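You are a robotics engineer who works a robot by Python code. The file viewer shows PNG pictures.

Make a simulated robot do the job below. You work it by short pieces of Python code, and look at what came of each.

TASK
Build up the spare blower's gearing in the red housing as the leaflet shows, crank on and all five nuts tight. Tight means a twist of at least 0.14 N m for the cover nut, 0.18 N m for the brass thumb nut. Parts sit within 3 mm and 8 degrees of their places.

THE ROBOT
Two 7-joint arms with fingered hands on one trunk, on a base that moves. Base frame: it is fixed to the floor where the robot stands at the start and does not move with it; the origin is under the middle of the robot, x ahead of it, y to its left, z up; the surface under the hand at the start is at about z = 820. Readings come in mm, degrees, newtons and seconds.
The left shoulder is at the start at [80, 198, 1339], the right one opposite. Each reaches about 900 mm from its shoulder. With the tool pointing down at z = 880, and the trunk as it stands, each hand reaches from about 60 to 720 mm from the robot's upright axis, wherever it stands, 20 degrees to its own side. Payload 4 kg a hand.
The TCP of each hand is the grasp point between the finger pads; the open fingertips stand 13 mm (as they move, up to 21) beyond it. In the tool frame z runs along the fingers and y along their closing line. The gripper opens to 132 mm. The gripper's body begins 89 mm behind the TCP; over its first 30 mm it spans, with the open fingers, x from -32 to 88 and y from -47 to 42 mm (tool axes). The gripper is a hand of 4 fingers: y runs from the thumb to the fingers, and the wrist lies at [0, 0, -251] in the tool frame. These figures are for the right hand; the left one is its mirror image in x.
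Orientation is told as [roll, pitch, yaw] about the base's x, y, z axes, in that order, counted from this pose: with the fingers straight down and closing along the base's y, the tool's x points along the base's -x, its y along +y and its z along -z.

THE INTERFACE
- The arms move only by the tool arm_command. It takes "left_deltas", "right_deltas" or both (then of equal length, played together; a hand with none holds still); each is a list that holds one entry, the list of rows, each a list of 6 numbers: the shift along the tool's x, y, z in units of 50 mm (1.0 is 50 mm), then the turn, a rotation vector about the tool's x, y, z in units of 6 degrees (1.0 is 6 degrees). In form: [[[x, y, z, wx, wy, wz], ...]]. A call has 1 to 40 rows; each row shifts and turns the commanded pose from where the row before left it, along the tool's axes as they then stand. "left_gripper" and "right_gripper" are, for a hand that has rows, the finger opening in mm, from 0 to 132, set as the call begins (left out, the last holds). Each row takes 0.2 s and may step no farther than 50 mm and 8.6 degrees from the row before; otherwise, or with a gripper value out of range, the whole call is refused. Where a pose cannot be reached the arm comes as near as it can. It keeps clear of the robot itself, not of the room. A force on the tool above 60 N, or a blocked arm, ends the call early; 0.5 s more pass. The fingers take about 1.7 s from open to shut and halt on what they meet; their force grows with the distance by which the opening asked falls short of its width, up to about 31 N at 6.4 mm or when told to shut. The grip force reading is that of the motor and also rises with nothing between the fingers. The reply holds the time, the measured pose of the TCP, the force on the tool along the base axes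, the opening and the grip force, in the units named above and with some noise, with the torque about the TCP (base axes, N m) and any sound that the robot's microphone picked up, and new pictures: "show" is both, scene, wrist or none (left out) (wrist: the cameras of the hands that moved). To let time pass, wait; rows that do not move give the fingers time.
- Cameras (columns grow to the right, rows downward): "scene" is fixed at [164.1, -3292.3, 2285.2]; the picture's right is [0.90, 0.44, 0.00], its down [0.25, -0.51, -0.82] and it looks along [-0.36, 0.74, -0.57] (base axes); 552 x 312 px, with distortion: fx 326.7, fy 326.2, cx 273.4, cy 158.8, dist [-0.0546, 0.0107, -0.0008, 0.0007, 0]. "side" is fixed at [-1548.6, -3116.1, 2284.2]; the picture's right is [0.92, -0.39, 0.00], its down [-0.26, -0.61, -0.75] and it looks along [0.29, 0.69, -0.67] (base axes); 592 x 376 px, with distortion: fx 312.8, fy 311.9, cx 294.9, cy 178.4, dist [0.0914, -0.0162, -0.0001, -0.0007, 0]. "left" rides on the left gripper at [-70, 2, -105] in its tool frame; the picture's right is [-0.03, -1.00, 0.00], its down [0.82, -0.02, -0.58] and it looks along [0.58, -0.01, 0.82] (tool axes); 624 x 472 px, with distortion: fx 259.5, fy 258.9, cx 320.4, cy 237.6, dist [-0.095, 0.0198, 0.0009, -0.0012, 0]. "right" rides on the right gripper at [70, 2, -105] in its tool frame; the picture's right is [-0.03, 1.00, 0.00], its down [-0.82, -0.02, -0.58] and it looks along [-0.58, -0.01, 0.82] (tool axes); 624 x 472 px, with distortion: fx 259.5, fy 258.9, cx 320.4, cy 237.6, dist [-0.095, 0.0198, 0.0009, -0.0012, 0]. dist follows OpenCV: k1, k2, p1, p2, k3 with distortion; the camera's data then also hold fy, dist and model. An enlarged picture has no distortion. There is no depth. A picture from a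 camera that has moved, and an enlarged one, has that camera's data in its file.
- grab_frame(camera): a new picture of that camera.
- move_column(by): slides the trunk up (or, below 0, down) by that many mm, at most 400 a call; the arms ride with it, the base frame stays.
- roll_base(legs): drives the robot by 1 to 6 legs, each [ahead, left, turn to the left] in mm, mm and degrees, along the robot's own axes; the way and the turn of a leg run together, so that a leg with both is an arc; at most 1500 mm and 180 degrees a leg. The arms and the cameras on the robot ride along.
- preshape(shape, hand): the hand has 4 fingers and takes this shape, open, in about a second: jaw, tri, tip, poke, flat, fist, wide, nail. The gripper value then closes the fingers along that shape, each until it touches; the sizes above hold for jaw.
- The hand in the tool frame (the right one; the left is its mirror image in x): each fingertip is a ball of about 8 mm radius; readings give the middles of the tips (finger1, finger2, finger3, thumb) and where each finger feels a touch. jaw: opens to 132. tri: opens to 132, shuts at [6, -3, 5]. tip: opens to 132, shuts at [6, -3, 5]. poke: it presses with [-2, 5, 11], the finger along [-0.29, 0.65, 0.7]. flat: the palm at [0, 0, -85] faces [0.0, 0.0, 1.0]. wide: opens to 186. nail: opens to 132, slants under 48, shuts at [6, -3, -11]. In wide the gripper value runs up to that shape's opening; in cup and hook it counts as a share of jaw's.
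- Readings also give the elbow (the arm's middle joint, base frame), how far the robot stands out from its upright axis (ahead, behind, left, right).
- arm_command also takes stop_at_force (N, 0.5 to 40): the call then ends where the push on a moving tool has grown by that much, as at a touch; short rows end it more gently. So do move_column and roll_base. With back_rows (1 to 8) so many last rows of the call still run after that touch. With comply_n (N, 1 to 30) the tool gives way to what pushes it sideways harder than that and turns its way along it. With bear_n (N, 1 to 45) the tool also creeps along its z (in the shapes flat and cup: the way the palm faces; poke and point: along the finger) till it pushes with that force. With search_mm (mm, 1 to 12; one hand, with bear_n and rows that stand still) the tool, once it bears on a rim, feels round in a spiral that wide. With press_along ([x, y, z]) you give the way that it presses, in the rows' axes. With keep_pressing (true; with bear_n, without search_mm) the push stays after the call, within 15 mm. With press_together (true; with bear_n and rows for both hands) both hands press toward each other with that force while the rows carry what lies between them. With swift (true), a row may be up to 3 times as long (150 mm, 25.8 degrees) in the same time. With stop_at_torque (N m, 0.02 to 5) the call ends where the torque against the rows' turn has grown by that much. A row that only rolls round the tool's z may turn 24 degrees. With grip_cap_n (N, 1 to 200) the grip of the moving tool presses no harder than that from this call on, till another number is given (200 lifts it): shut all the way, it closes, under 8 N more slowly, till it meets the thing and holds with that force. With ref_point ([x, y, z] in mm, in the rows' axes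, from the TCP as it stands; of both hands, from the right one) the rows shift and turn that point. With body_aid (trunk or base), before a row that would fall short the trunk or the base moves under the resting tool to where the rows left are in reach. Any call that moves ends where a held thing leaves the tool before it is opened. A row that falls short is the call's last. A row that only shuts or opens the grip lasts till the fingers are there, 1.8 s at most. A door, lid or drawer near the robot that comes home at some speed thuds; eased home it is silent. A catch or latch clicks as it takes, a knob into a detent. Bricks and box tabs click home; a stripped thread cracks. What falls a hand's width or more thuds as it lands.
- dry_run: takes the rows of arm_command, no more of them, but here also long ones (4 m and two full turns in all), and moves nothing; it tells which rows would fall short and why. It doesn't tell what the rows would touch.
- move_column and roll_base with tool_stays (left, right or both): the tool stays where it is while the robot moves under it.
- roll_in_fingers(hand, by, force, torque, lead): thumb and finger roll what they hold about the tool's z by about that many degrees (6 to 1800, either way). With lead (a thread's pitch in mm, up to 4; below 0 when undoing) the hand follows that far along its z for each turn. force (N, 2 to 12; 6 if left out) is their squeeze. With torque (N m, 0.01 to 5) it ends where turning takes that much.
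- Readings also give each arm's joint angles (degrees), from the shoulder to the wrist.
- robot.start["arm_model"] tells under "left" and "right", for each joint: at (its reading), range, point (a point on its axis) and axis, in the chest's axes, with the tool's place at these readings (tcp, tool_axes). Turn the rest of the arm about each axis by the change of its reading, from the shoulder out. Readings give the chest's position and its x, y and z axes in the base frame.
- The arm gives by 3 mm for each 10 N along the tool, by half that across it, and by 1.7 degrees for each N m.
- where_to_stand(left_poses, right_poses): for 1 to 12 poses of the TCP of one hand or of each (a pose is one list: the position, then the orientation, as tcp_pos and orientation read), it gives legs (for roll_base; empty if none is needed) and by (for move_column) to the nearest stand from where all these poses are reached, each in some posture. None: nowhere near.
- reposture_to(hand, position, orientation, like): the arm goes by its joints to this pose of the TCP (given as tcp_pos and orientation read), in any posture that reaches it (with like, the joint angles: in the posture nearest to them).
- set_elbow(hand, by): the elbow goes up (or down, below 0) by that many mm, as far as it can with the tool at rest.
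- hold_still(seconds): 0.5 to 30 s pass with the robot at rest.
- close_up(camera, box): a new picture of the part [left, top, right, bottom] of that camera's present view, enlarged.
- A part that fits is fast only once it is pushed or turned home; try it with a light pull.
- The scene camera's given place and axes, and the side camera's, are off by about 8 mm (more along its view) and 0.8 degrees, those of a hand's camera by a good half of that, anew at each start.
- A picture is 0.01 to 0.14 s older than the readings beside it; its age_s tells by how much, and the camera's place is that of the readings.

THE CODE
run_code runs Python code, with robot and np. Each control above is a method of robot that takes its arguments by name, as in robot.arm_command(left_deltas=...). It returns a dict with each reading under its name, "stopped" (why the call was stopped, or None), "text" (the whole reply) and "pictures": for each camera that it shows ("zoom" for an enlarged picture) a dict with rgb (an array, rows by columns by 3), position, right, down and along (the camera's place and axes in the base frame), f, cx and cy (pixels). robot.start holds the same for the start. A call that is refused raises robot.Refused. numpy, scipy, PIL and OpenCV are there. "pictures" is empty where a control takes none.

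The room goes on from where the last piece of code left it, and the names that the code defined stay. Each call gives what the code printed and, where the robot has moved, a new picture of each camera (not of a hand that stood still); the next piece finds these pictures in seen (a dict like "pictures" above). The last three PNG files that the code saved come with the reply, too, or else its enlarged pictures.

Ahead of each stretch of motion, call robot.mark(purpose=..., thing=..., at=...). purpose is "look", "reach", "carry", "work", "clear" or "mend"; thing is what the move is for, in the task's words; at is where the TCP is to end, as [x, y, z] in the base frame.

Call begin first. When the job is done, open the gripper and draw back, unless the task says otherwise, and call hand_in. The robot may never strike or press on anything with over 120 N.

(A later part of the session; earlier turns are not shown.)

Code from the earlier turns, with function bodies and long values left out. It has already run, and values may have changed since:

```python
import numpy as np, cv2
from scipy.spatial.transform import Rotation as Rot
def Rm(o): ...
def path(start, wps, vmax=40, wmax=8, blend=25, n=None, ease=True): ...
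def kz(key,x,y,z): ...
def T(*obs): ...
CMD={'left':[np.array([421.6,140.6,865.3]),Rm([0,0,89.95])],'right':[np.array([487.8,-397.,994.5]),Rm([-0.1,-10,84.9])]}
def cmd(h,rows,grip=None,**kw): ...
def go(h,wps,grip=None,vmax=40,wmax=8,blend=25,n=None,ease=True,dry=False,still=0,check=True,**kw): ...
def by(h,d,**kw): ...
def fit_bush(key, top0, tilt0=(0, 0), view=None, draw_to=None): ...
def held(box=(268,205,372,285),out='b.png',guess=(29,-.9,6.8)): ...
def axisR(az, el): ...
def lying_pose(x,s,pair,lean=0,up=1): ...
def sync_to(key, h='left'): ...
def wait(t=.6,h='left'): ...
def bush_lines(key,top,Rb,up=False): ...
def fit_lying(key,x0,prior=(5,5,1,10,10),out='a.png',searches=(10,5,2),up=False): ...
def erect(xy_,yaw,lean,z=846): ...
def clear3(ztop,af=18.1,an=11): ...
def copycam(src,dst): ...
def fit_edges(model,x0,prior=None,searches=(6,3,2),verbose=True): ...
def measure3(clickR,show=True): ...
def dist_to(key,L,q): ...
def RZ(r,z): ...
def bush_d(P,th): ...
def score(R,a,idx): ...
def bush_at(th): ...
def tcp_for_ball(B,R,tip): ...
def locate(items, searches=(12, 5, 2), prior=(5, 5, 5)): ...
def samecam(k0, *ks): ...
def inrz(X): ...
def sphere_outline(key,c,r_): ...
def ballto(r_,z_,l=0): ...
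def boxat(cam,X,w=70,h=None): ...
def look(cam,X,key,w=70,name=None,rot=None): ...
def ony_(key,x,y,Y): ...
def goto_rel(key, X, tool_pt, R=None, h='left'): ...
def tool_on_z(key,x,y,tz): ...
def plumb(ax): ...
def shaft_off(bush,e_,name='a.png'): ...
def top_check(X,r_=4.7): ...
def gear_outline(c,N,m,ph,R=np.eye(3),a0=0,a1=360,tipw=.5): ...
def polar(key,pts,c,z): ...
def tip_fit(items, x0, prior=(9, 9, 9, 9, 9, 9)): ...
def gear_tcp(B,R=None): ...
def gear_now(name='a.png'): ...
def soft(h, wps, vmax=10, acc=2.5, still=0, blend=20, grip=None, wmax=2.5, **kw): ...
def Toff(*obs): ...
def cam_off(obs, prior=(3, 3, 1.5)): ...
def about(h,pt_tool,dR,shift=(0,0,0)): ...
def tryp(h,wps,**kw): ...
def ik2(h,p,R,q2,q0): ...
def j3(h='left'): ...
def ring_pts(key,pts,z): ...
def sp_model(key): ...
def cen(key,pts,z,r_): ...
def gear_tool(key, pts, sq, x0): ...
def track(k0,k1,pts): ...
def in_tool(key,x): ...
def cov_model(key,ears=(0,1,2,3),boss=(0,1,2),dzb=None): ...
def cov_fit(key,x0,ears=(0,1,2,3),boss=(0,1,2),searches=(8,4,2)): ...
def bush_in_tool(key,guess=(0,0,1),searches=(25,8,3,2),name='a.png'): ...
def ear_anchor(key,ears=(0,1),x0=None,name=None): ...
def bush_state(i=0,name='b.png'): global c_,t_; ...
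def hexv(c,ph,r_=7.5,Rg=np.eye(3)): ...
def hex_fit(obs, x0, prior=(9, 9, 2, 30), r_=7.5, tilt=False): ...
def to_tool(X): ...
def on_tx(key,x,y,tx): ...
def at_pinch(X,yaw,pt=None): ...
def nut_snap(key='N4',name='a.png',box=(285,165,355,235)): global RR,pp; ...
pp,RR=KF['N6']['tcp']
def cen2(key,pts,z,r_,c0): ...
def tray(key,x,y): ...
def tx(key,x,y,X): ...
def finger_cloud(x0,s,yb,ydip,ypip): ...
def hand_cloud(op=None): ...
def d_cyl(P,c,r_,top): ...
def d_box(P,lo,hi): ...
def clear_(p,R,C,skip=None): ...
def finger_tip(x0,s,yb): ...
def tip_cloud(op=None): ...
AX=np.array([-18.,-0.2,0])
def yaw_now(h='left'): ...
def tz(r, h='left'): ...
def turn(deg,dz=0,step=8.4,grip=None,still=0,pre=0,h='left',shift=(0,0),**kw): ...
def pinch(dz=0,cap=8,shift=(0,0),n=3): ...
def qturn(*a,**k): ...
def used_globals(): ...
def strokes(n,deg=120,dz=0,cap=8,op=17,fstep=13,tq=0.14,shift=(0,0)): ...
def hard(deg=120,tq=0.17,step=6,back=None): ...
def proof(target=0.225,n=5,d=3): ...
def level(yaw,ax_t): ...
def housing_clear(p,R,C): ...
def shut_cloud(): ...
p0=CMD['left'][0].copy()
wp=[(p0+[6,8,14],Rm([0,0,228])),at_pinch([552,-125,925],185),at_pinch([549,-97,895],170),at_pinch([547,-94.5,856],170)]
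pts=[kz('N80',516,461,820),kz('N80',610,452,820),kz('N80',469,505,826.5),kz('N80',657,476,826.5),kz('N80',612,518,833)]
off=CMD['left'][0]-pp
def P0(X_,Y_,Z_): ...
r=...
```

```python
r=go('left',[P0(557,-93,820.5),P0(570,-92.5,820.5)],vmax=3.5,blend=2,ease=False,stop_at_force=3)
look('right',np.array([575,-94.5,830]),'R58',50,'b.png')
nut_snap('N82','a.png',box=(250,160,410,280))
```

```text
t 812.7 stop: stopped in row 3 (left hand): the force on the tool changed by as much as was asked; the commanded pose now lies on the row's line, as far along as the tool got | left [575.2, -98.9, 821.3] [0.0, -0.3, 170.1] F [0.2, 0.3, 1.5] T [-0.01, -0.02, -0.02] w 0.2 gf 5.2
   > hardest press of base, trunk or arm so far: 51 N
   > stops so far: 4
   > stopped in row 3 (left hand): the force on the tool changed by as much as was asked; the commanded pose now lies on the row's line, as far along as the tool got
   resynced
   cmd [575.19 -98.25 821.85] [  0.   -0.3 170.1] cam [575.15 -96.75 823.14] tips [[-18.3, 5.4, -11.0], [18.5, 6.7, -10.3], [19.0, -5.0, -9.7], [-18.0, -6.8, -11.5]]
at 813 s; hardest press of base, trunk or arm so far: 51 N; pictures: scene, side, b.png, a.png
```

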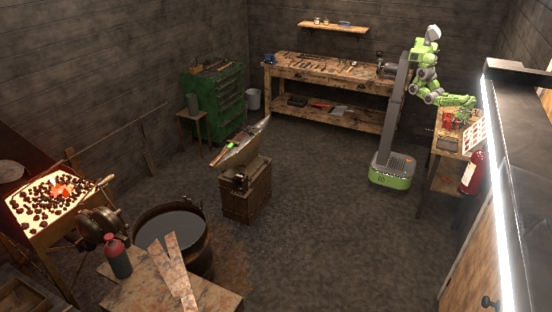

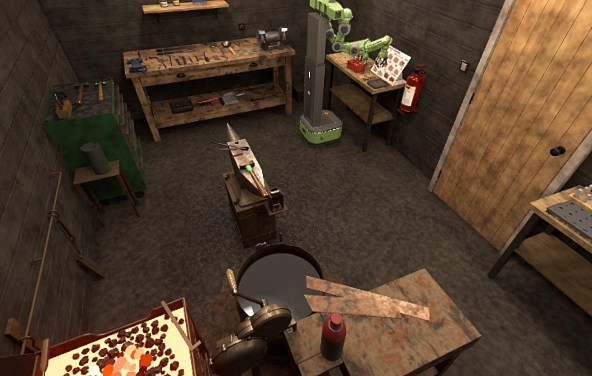

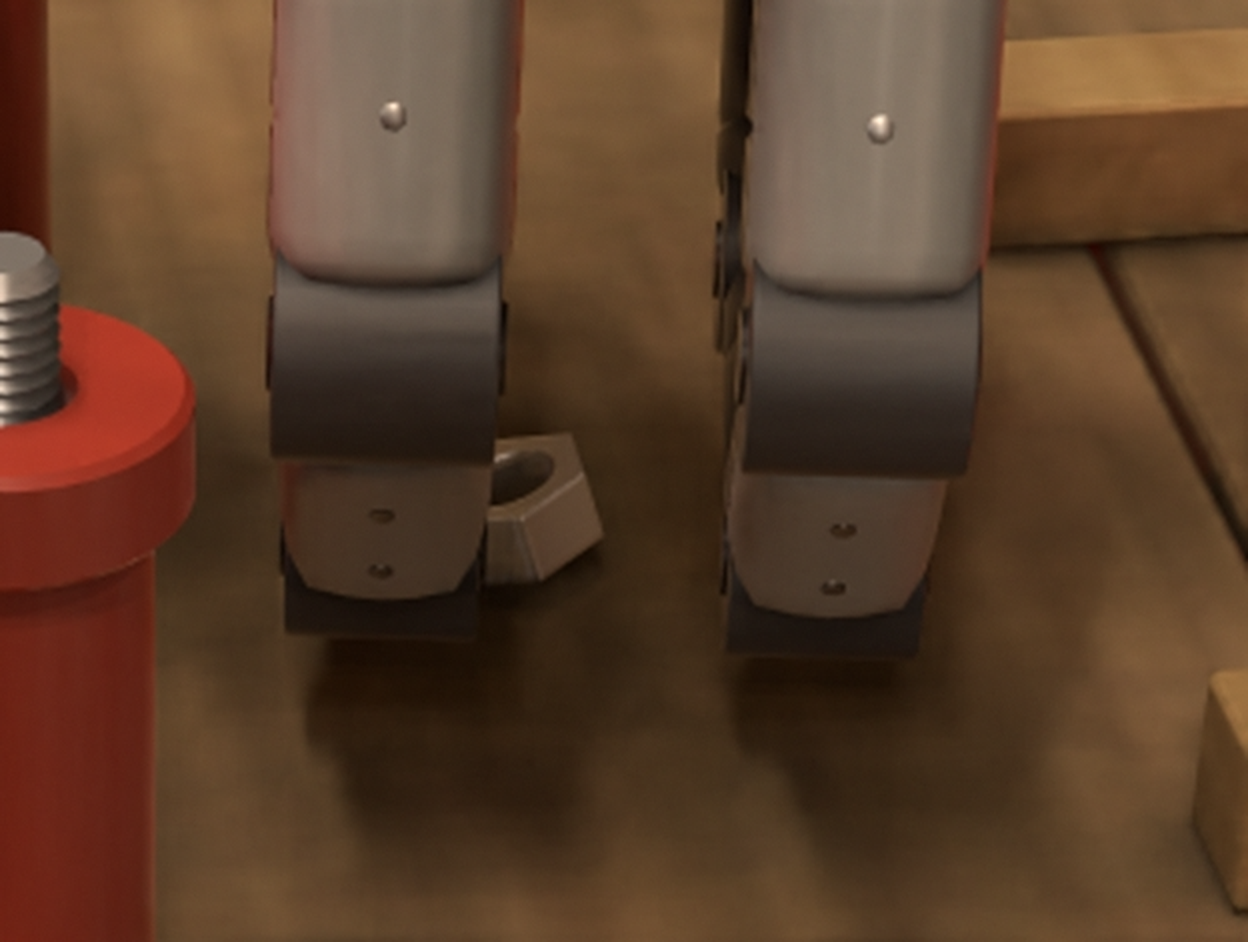

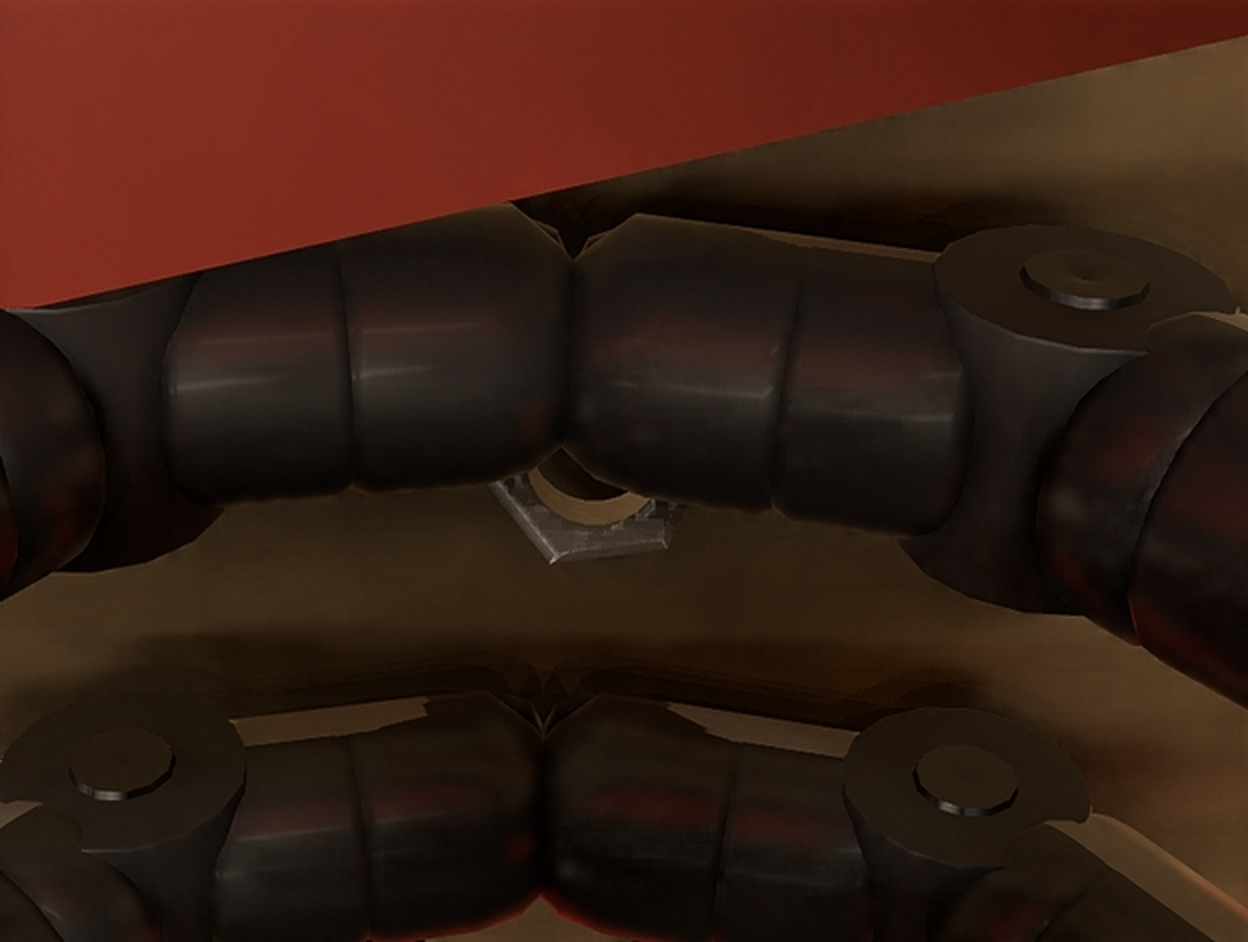

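```python
off=CMD['left'][0]-pp
r=go('left',[P0(554,-93,824),P0(551,-93,823.5)],vmax=3,blend=2)
look('right',np.array([575,-94.5,830]),'R58',50,'c.png')
r=go('left',[P0(551.5,-92.6,820.3),P0(568,-92.3,820.3)],vmax=3.5,blend=2,ease=False,stop_at_force=3)
look('right',np.array([575,-94.5,830]),'R59',50,'b.png')
nut_snap('N82','a.png',box=(250,160,410,280))
```

```text
t 813.9 stop: None | left [569.5, -96.8, 819.5] [0.0, -0.3, 170.1] F [0.6, -0.9, 0.3] T [0.04, 0.0, 0.02] w 0.2 gf 5.0
   > hardest press of base, trunk or arm so far: 51 N
   > stops so far: 4
   cmd [568.71 -97.93 822.22] [  0.   -0.3 170.1] cam [567.1  -96.89 819.87] tips [[-18.3, 5.4, -11.0], [18.5, 6.7, -10.3], [19.0, -5.0, -9.7], [-17.9, -5.8, -11.4]]
t 815.5 stop: None | left [585.3, -96.9, 817.7] [0.0, -0.3, 170.1] F [0.9, 0.0, 1.1] T [-0.01, -0.05, 0.02] w 0.2 gf 4.9
   > hardest press of base, trunk or arm so far: 51 N
   > stops so far: 4
   cmd [585.71 -97.23 819.02] [  0.   -0.3 170.1] cam [585.05 -96.43 818.13] tips [[-18.3, 5.4, -11.0], [18.5, 6.7, -10.3], [19.0, -5.0, -9.7], [-17.9, -5.8, -11.4]]
at 816 s; hardest press of base, trunk or arm so far: 51 N; pictures: scene, left, side, c.png, b.png, a.png
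```

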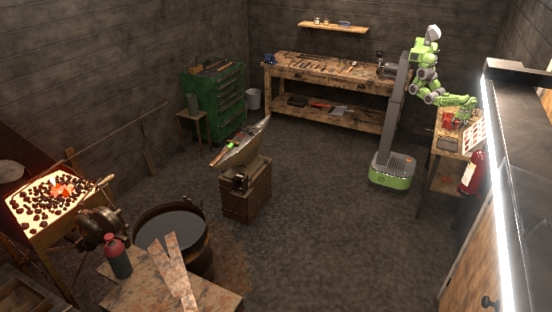

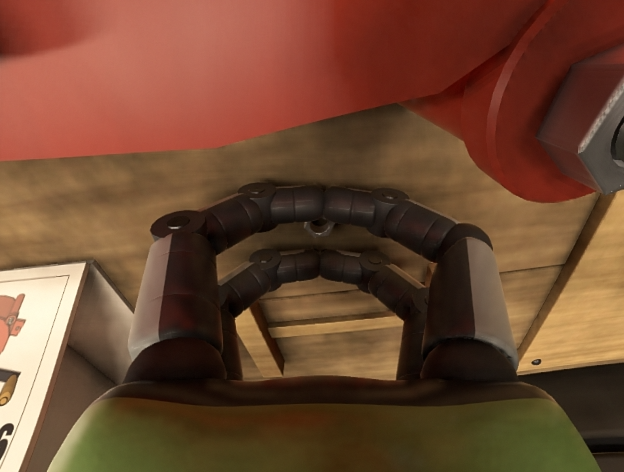

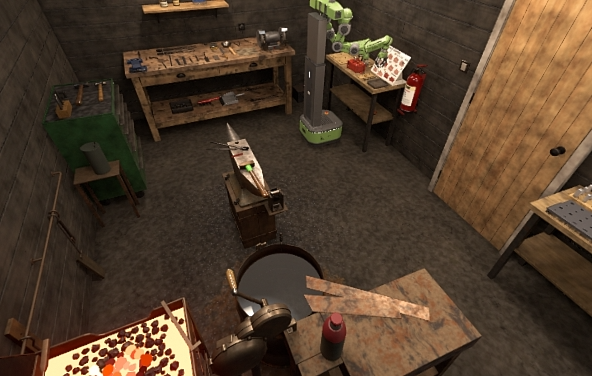

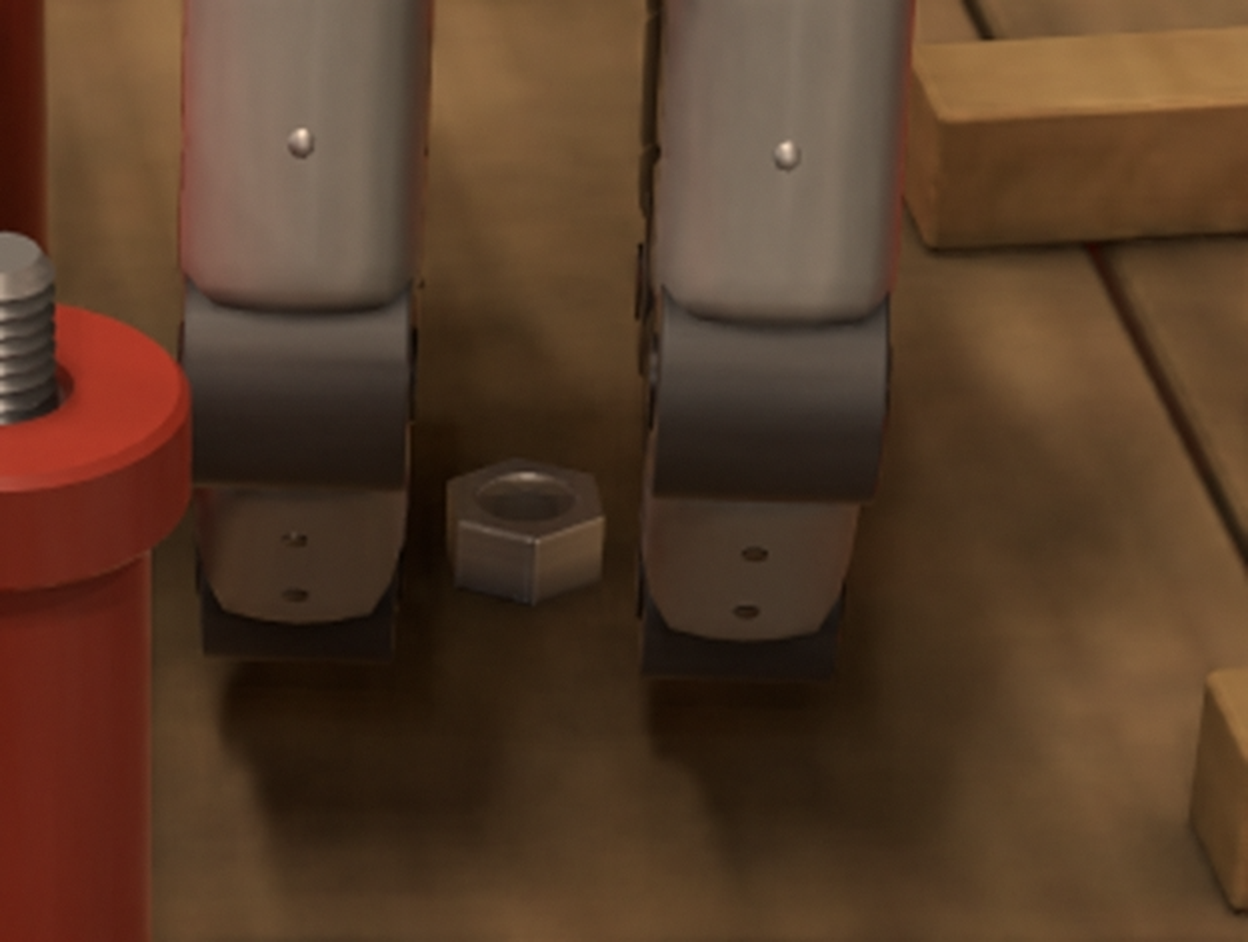

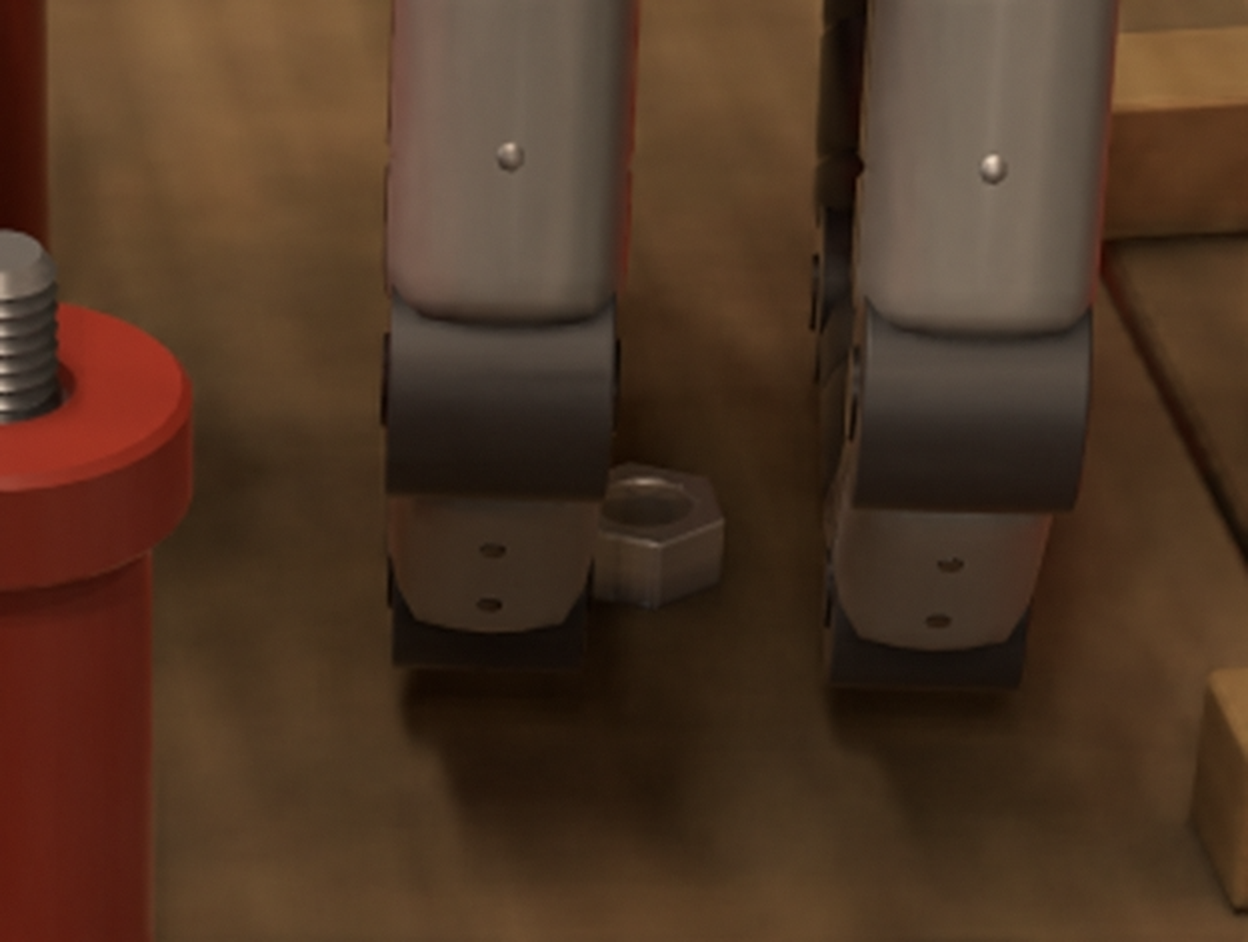

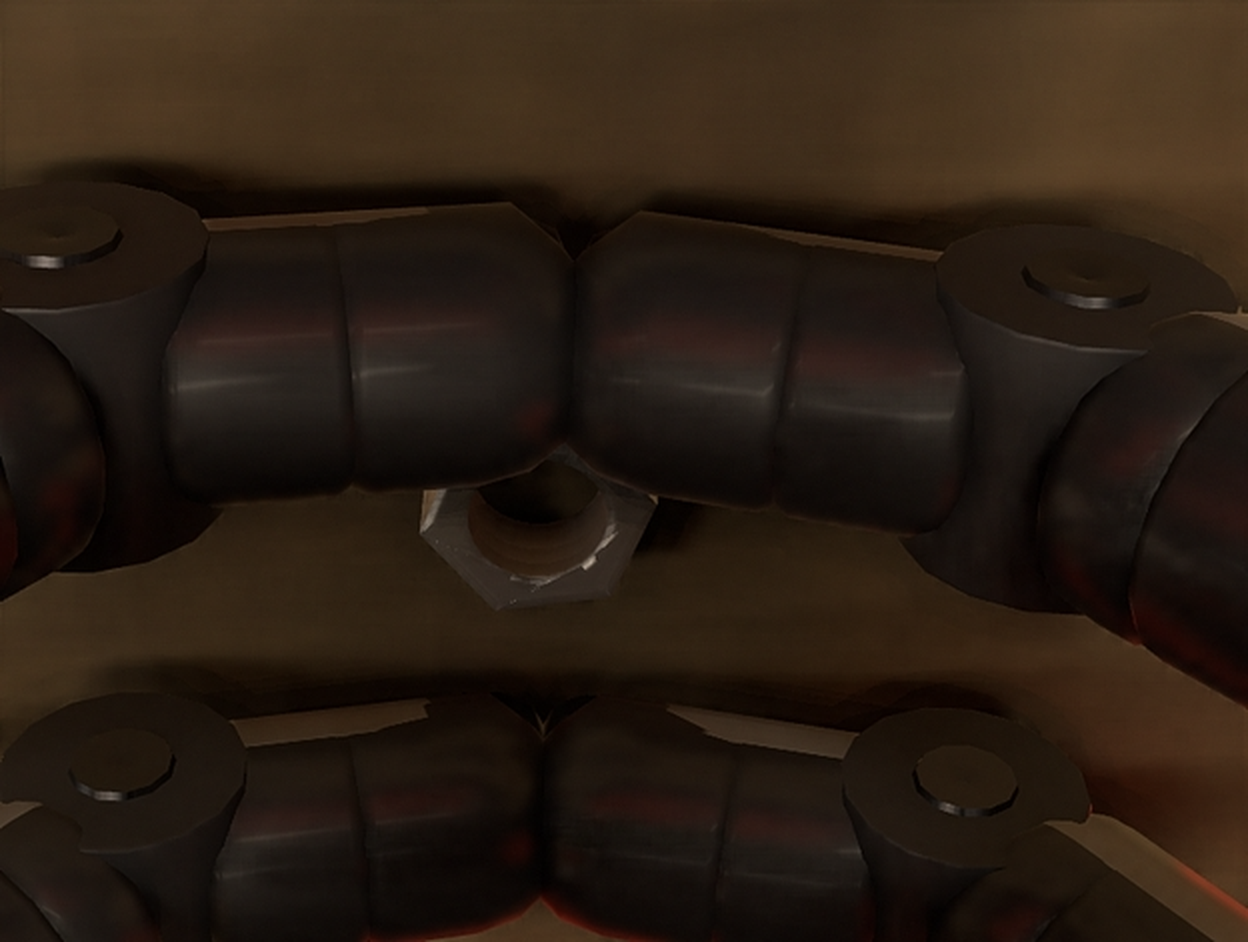

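```python
x=hex_fit([('N82',[(421,532),(497,610),(611,595),(657,498)],0)],[579,-95,826.5,30],prior=(9,9,.7,40),r_=7.42);print(to_tool(x[:3]))
yw=180+(x[3]%60);print(yw,housing_clear(*at_pinch([x[0],x[1],817],yw),hand_cloud(17)))
off=CMD['left'][0]-pp
e_=at_pinch([x[0],x[1],829],yw);p0=CMD['left'][0].copy()
go('left',[(p0+[-1,0,12],None),(e_[0]+off+[0,0,3],e_[1]),(e_[0]+off,None)],vmax=7,wmax=7,blend=4,still=2,grip=17)
nut_snap('N83','a.png',box=(270,150,370,230))
```

```text
hex [579.88 -96.74 826.59  30.32] rms 1.5
[-5.11  1.2  -8.41]
210.31871741213914 7.655210627903813
t 818.1 stop: None | left [596.3, -87.2, 828.0] [0.2, 0.1, -149.8] F [-0.2, -0.2, 0.3] T [0.01, -0.02, 0.01] w 15.9 gf 0.0
   > left_mean force: [-0.02, 0.17, -0.09]
   > right_mean force: [0.49, 0.04, -0.41]
   > hardest press of base, trunk or arm so far: 51 N
   > stops so far: 4
   cmd [596.23 -88.71 829.89] [   0.      0.   -149.68] cam [595.83 -86.9  828.42] tips [[-18.1, 16.5, -10.0], [17.7, 15.8, -10.6], [18.3, -16.0, -11.2], [-17.8, -17.3, -10.4]]
at 818 s; hardest press of base, trunk or arm so far: 51 N; pictures: scene, left, side, a.png
```

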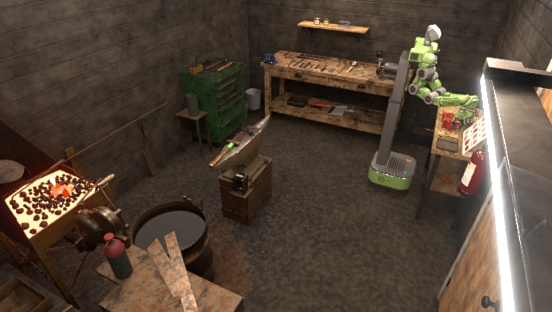

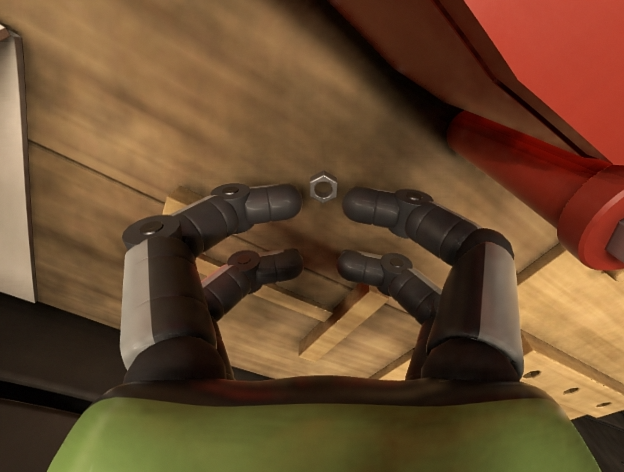

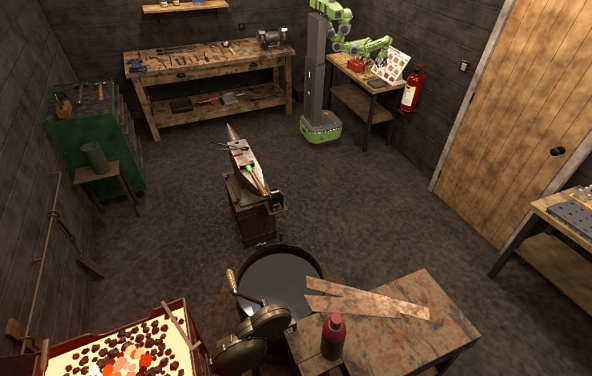

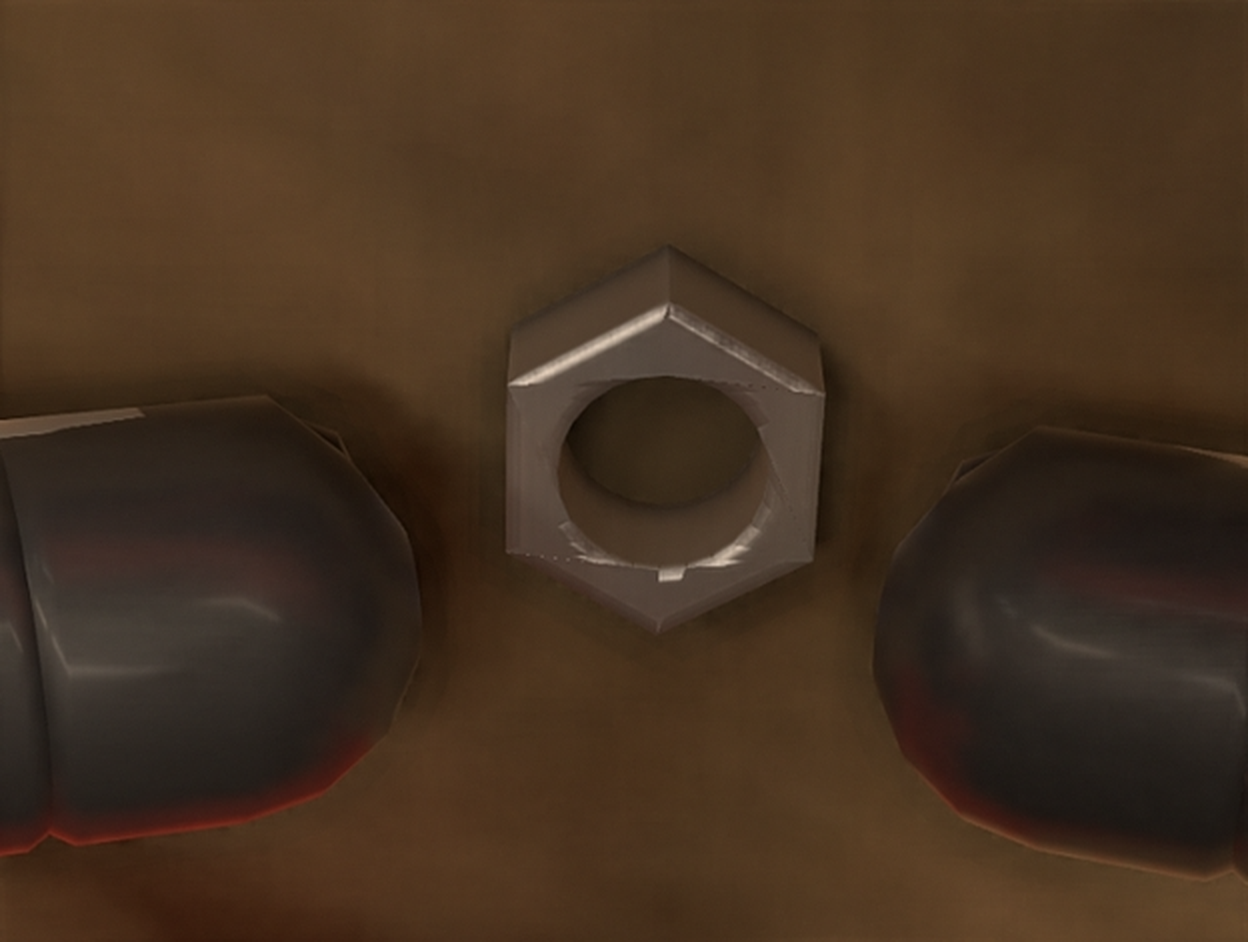

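```python
x=hex_fit([('N83',[(670,304),(826,394),(815,559),(658,634),(506,551),(507,386)],0),('N83',[(668,245),(819,336),(511,331)],-6.5)],[580,-96,826.5,30],prior=(9,9,.7,40),r_=7.42);q_=to_tool(x[:3]);print(q_)
d_=RR@np.array([(q_[0]+18.0)*.7,(q_[1]+0.1)*.7,0]);d_[2]=-(q_[2]+8.5+1.5)
Rc=CMD['left'][1];dR=Rot.from_rotvec(Rc@np.array([0,np.radians(1.5),0])).as_matrix();print((dR@Rc)[:,0])
r=go('left',[about('left',AX,dR,d_)],vmax=2,ease=False,stop_at_force=2.5)
print(r.get('left_touch'))
nut_snap('N84','c.png',box=(270,160,370,240))
r=cmd('left',[[0.]*6]*3,grip=0,grip_cap_n=24,bear_n=4);print(r.get('left_touch'))
nut_snap('N85','a.png',box=(270,160,370,240))
```

```text
hex [579.47 -95.78 826.37  30.02] rms 2.4
[-18.61  -0.6    2.07]
[0.86 0.5  0.03]
t 819.6 stop: None | left [596.3, -87.2, 818.5] [0.1, 1.6, -149.8] F [0.3, 0.6, 0.9] T [-0.03, 0.0, 0.02] w 16.0 gf 0.0
   > left_touch: [-, -, -, [-21.8, -10.6, -2.6]]
   > hardest press of base, trunk or arm so far: 51 N
   > stops so far: 4
   cmd [595.68 -88.62 818.29] [   0.      1.5  -149.68] cam [594.87 -88.   817.23] tips [[-18.1, 16.5, -10.0], [17.7, 15.8, -10.6], [18.3, -16.0, -11.2], [-18.0, -16.6, -11.3]]
[None, None, None, [-21.8, -10.6, -2.6]]
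t 821.1 stop: None | left [595.4, -88.4, 817.2] [0.1, 1.5, -149.8] F [-0.3, 0.0, 3.8] T [-0.07, 0.01, -0.05] w 4.0 gf 24.0
   > left_mean force: [0.36, -0.08, 2.82]
   > left_touch: [[-20.9, 7.3, -6.2], -, -, [-18.6, -7.2, -7.2]]
   > right_mean force: [0.1, -0.19, 0.22]
   > hardest press of base, trunk or arm so far: 51 N
   > stops so far: 4
   resynced
   cmd [595.15 -88.11 816.94] [   0.1    1.5 -149.8] cam [594.56 -87.43 816.33] tips [[-18.3, 12.9, -12.8], [17.5, 6.1, -12.1], [17.6, -6.3, -11.5], [-20.0, -11.9, -12.6]]
[[-20.9, 7.3, -6.2], None, None, [-18.6, -7.2, -7.2]]
at 821 s; hardest press of base, trunk or arm so far: 51 N; pictures: scene, left, side, c.png, a.png
```

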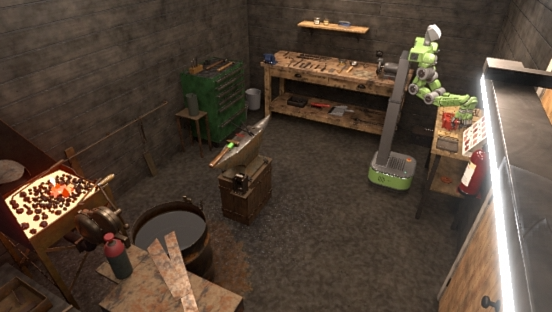

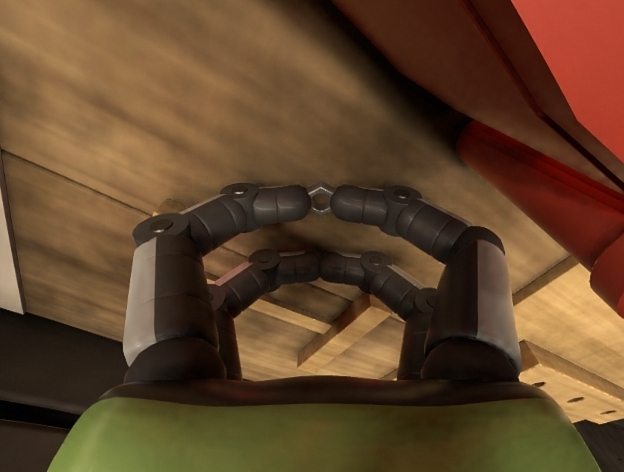

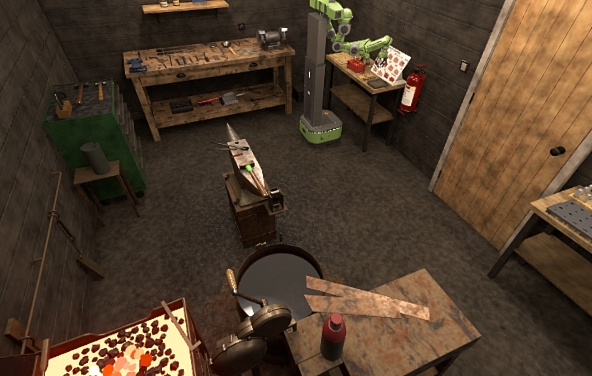

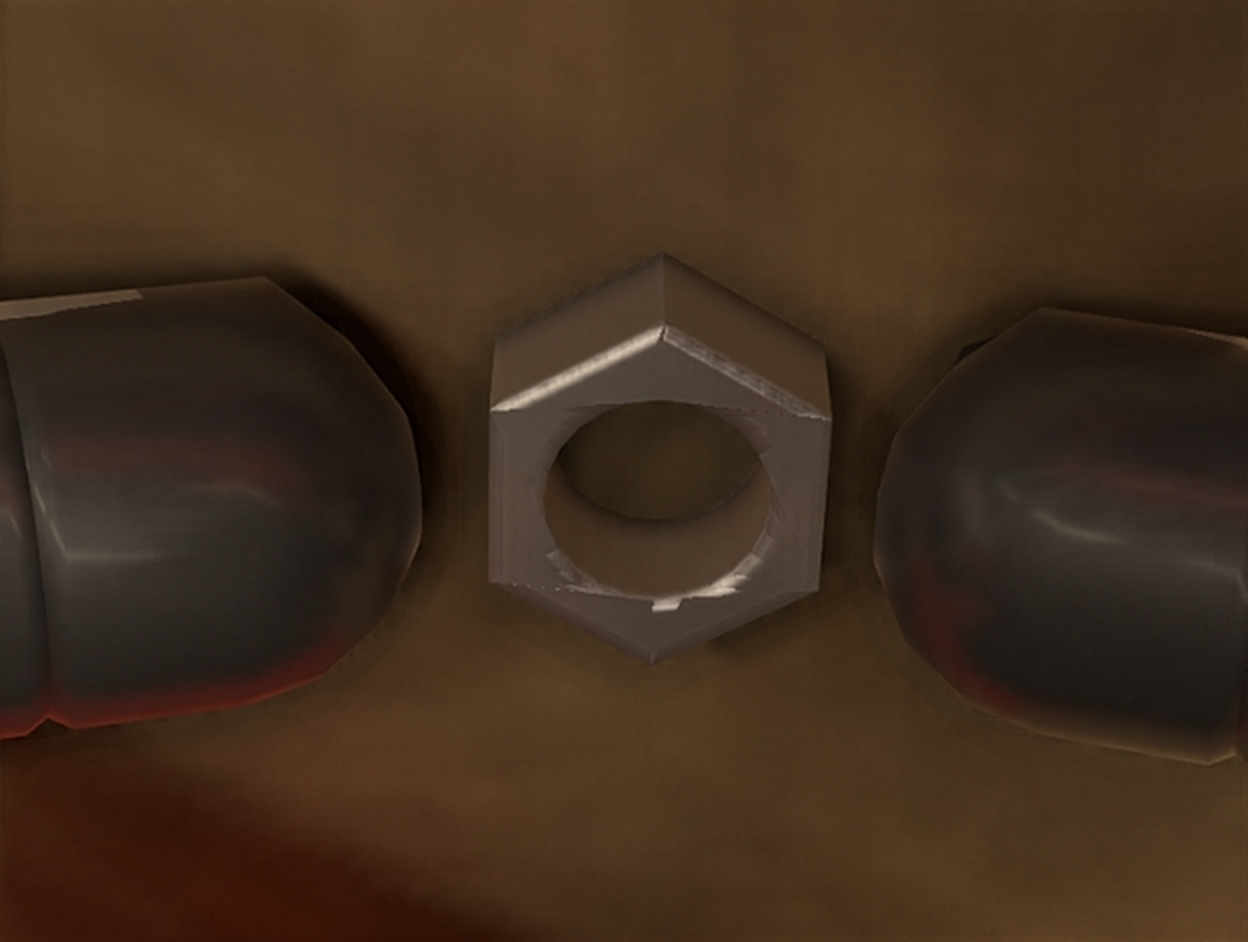

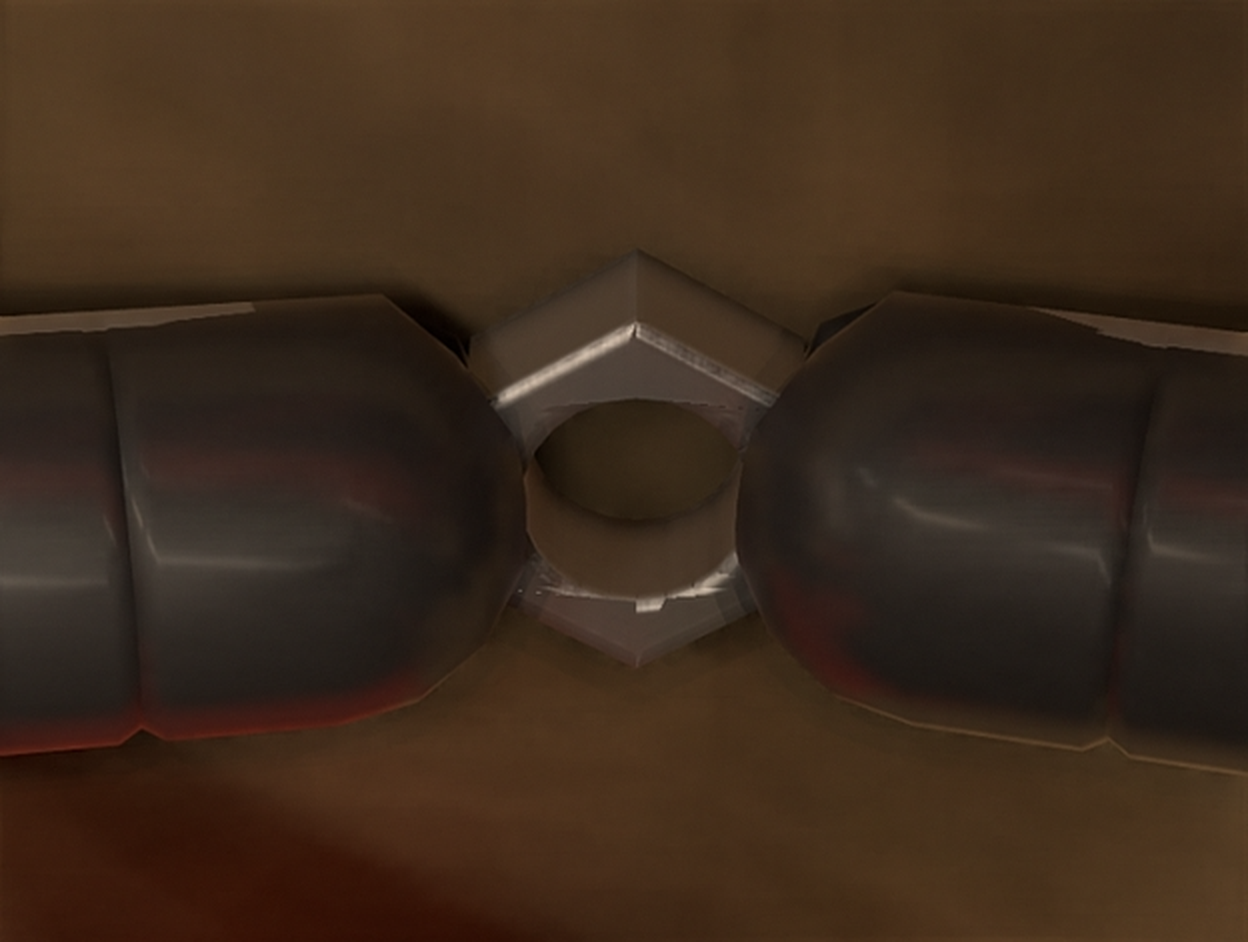

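```python
robot.mark(purpose='carry',thing='cover nut (fourth) to the far right stud',at=[522.3,-201.6,905])
r=by('left',[0,0,18],vmax=6);print(r.get('left_touch'))
nut_snap('N86','a.png',box=(270,160,370,240))
```

```text
t 822.5 stop: None | left [595.1, -87.3, 831.9] [0.1, 1.6, -149.8] F [0.7, -0.1, 0.1] T [-0.01, -0.02, 0.01] w 3.4 gf 24.4
   > left_touch: [[-21.1, 7.6, -5.8], -, -, [-19.2, -6.3, -7.7]]
   > hardest press of base, trunk or arm so far: 51 N
   > stops so far: 4
   cmd [595.15 -88.11 834.94] [   0.1    1.5 -149.8] cam [594.67 -87.15 832.56] tips [[-18.8, 11.7, -10.6], [17.5, 6.1, -12.1], [17.6, -6.3, -11.5], [-18.8, -11.5, -11.5]]
[[-21.1, 7.6, -5.8], None, None, [-19.2, -6.3, -7.7]]
at 823 s; hardest press of base, trunk or arm so far: 51 N; pictures: scene, left, side, a.png
```

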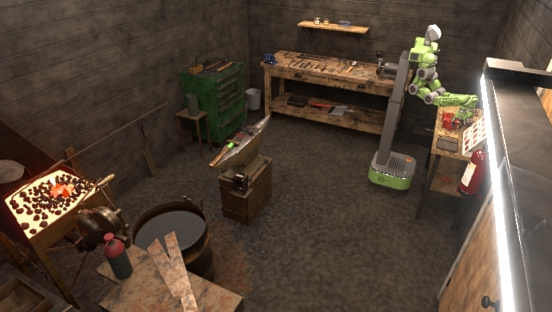

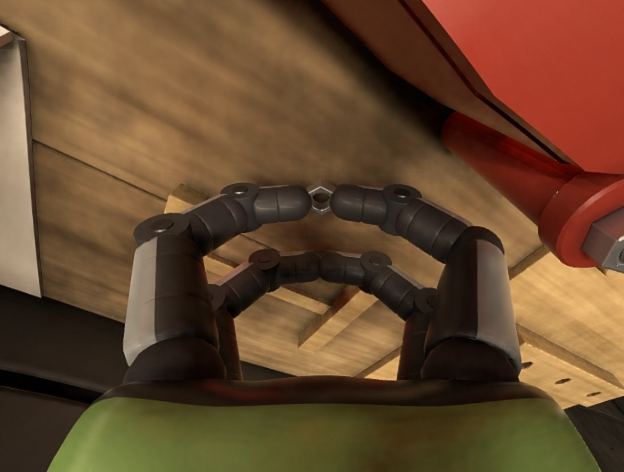

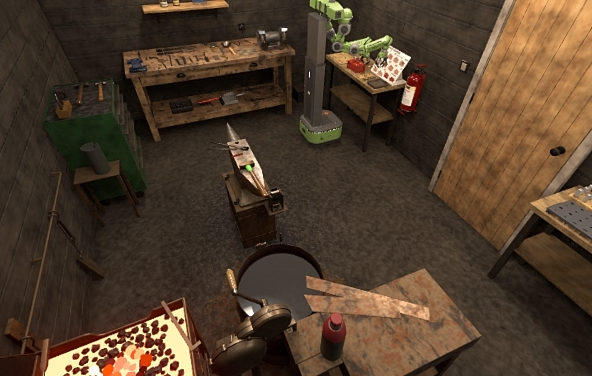

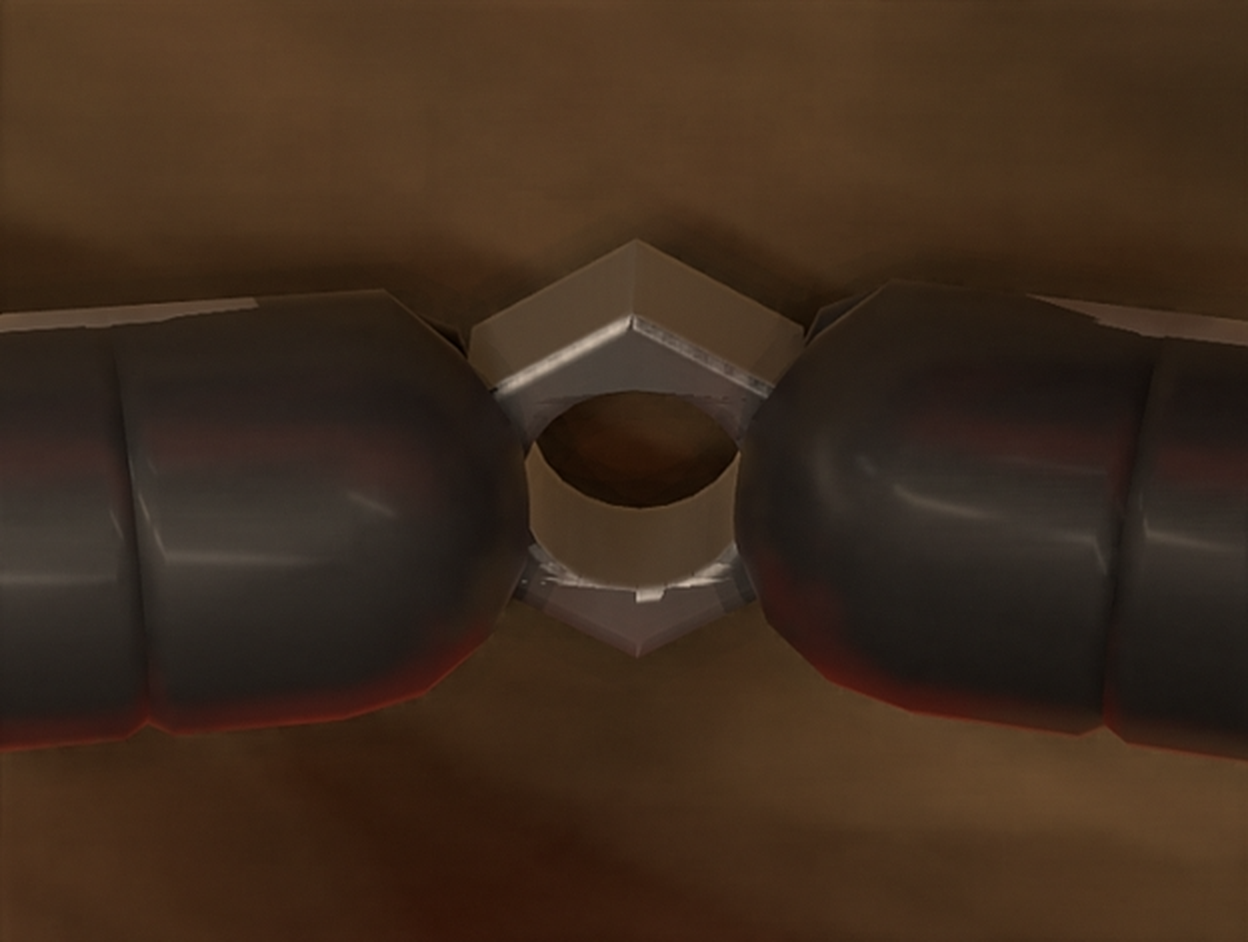

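```python
wp=[at_pinch([562,-160,846],212)]
P_=path(CMD['left'],wp,6,6,12);print(min(housing_clear(a,b,hand_cloud()) for a,b in P_))
r=soft('left',wp,vmax=14,acc=4,wmax=6);print(r.get('left_touch'))
nut_snap('N87','a.png',box=(270,160,370,240))
```

```text
2.9575778502858583
t 824.6 stop: None | left [579.0, -149.7, 844.2] [0.0, 0.1, -148.3] F [0.5, 0.4, -1.3] T [0.01, -0.02, -0.01] w 2.8 gf 23.5
   > left_touch: [[-18.8, 7.0, -6.2], -, -, [-18.6, -5.4, -6.3]]
   > hardest press of base, trunk or arm so far: 51 N
   > stops so far: 4
   cmd [ 577.42 -150.72  846.  ] [   0.    0. -148.] cam [ 578.2  -149.85  843.38] tips [[-18.8, 11.7, -10.6], [17.5, 6.1, -12.1], [17.6, -6.3, -11.5], [-17.7, -10.3, -10.7]]
[[-18.8, 7.0, -6.2], None, None, [-18.6, -5.4, -6.3]]
at 825 s; hardest press of base, trunk or arm so far: 51 N; pictures: scene, left, side, a.png
```

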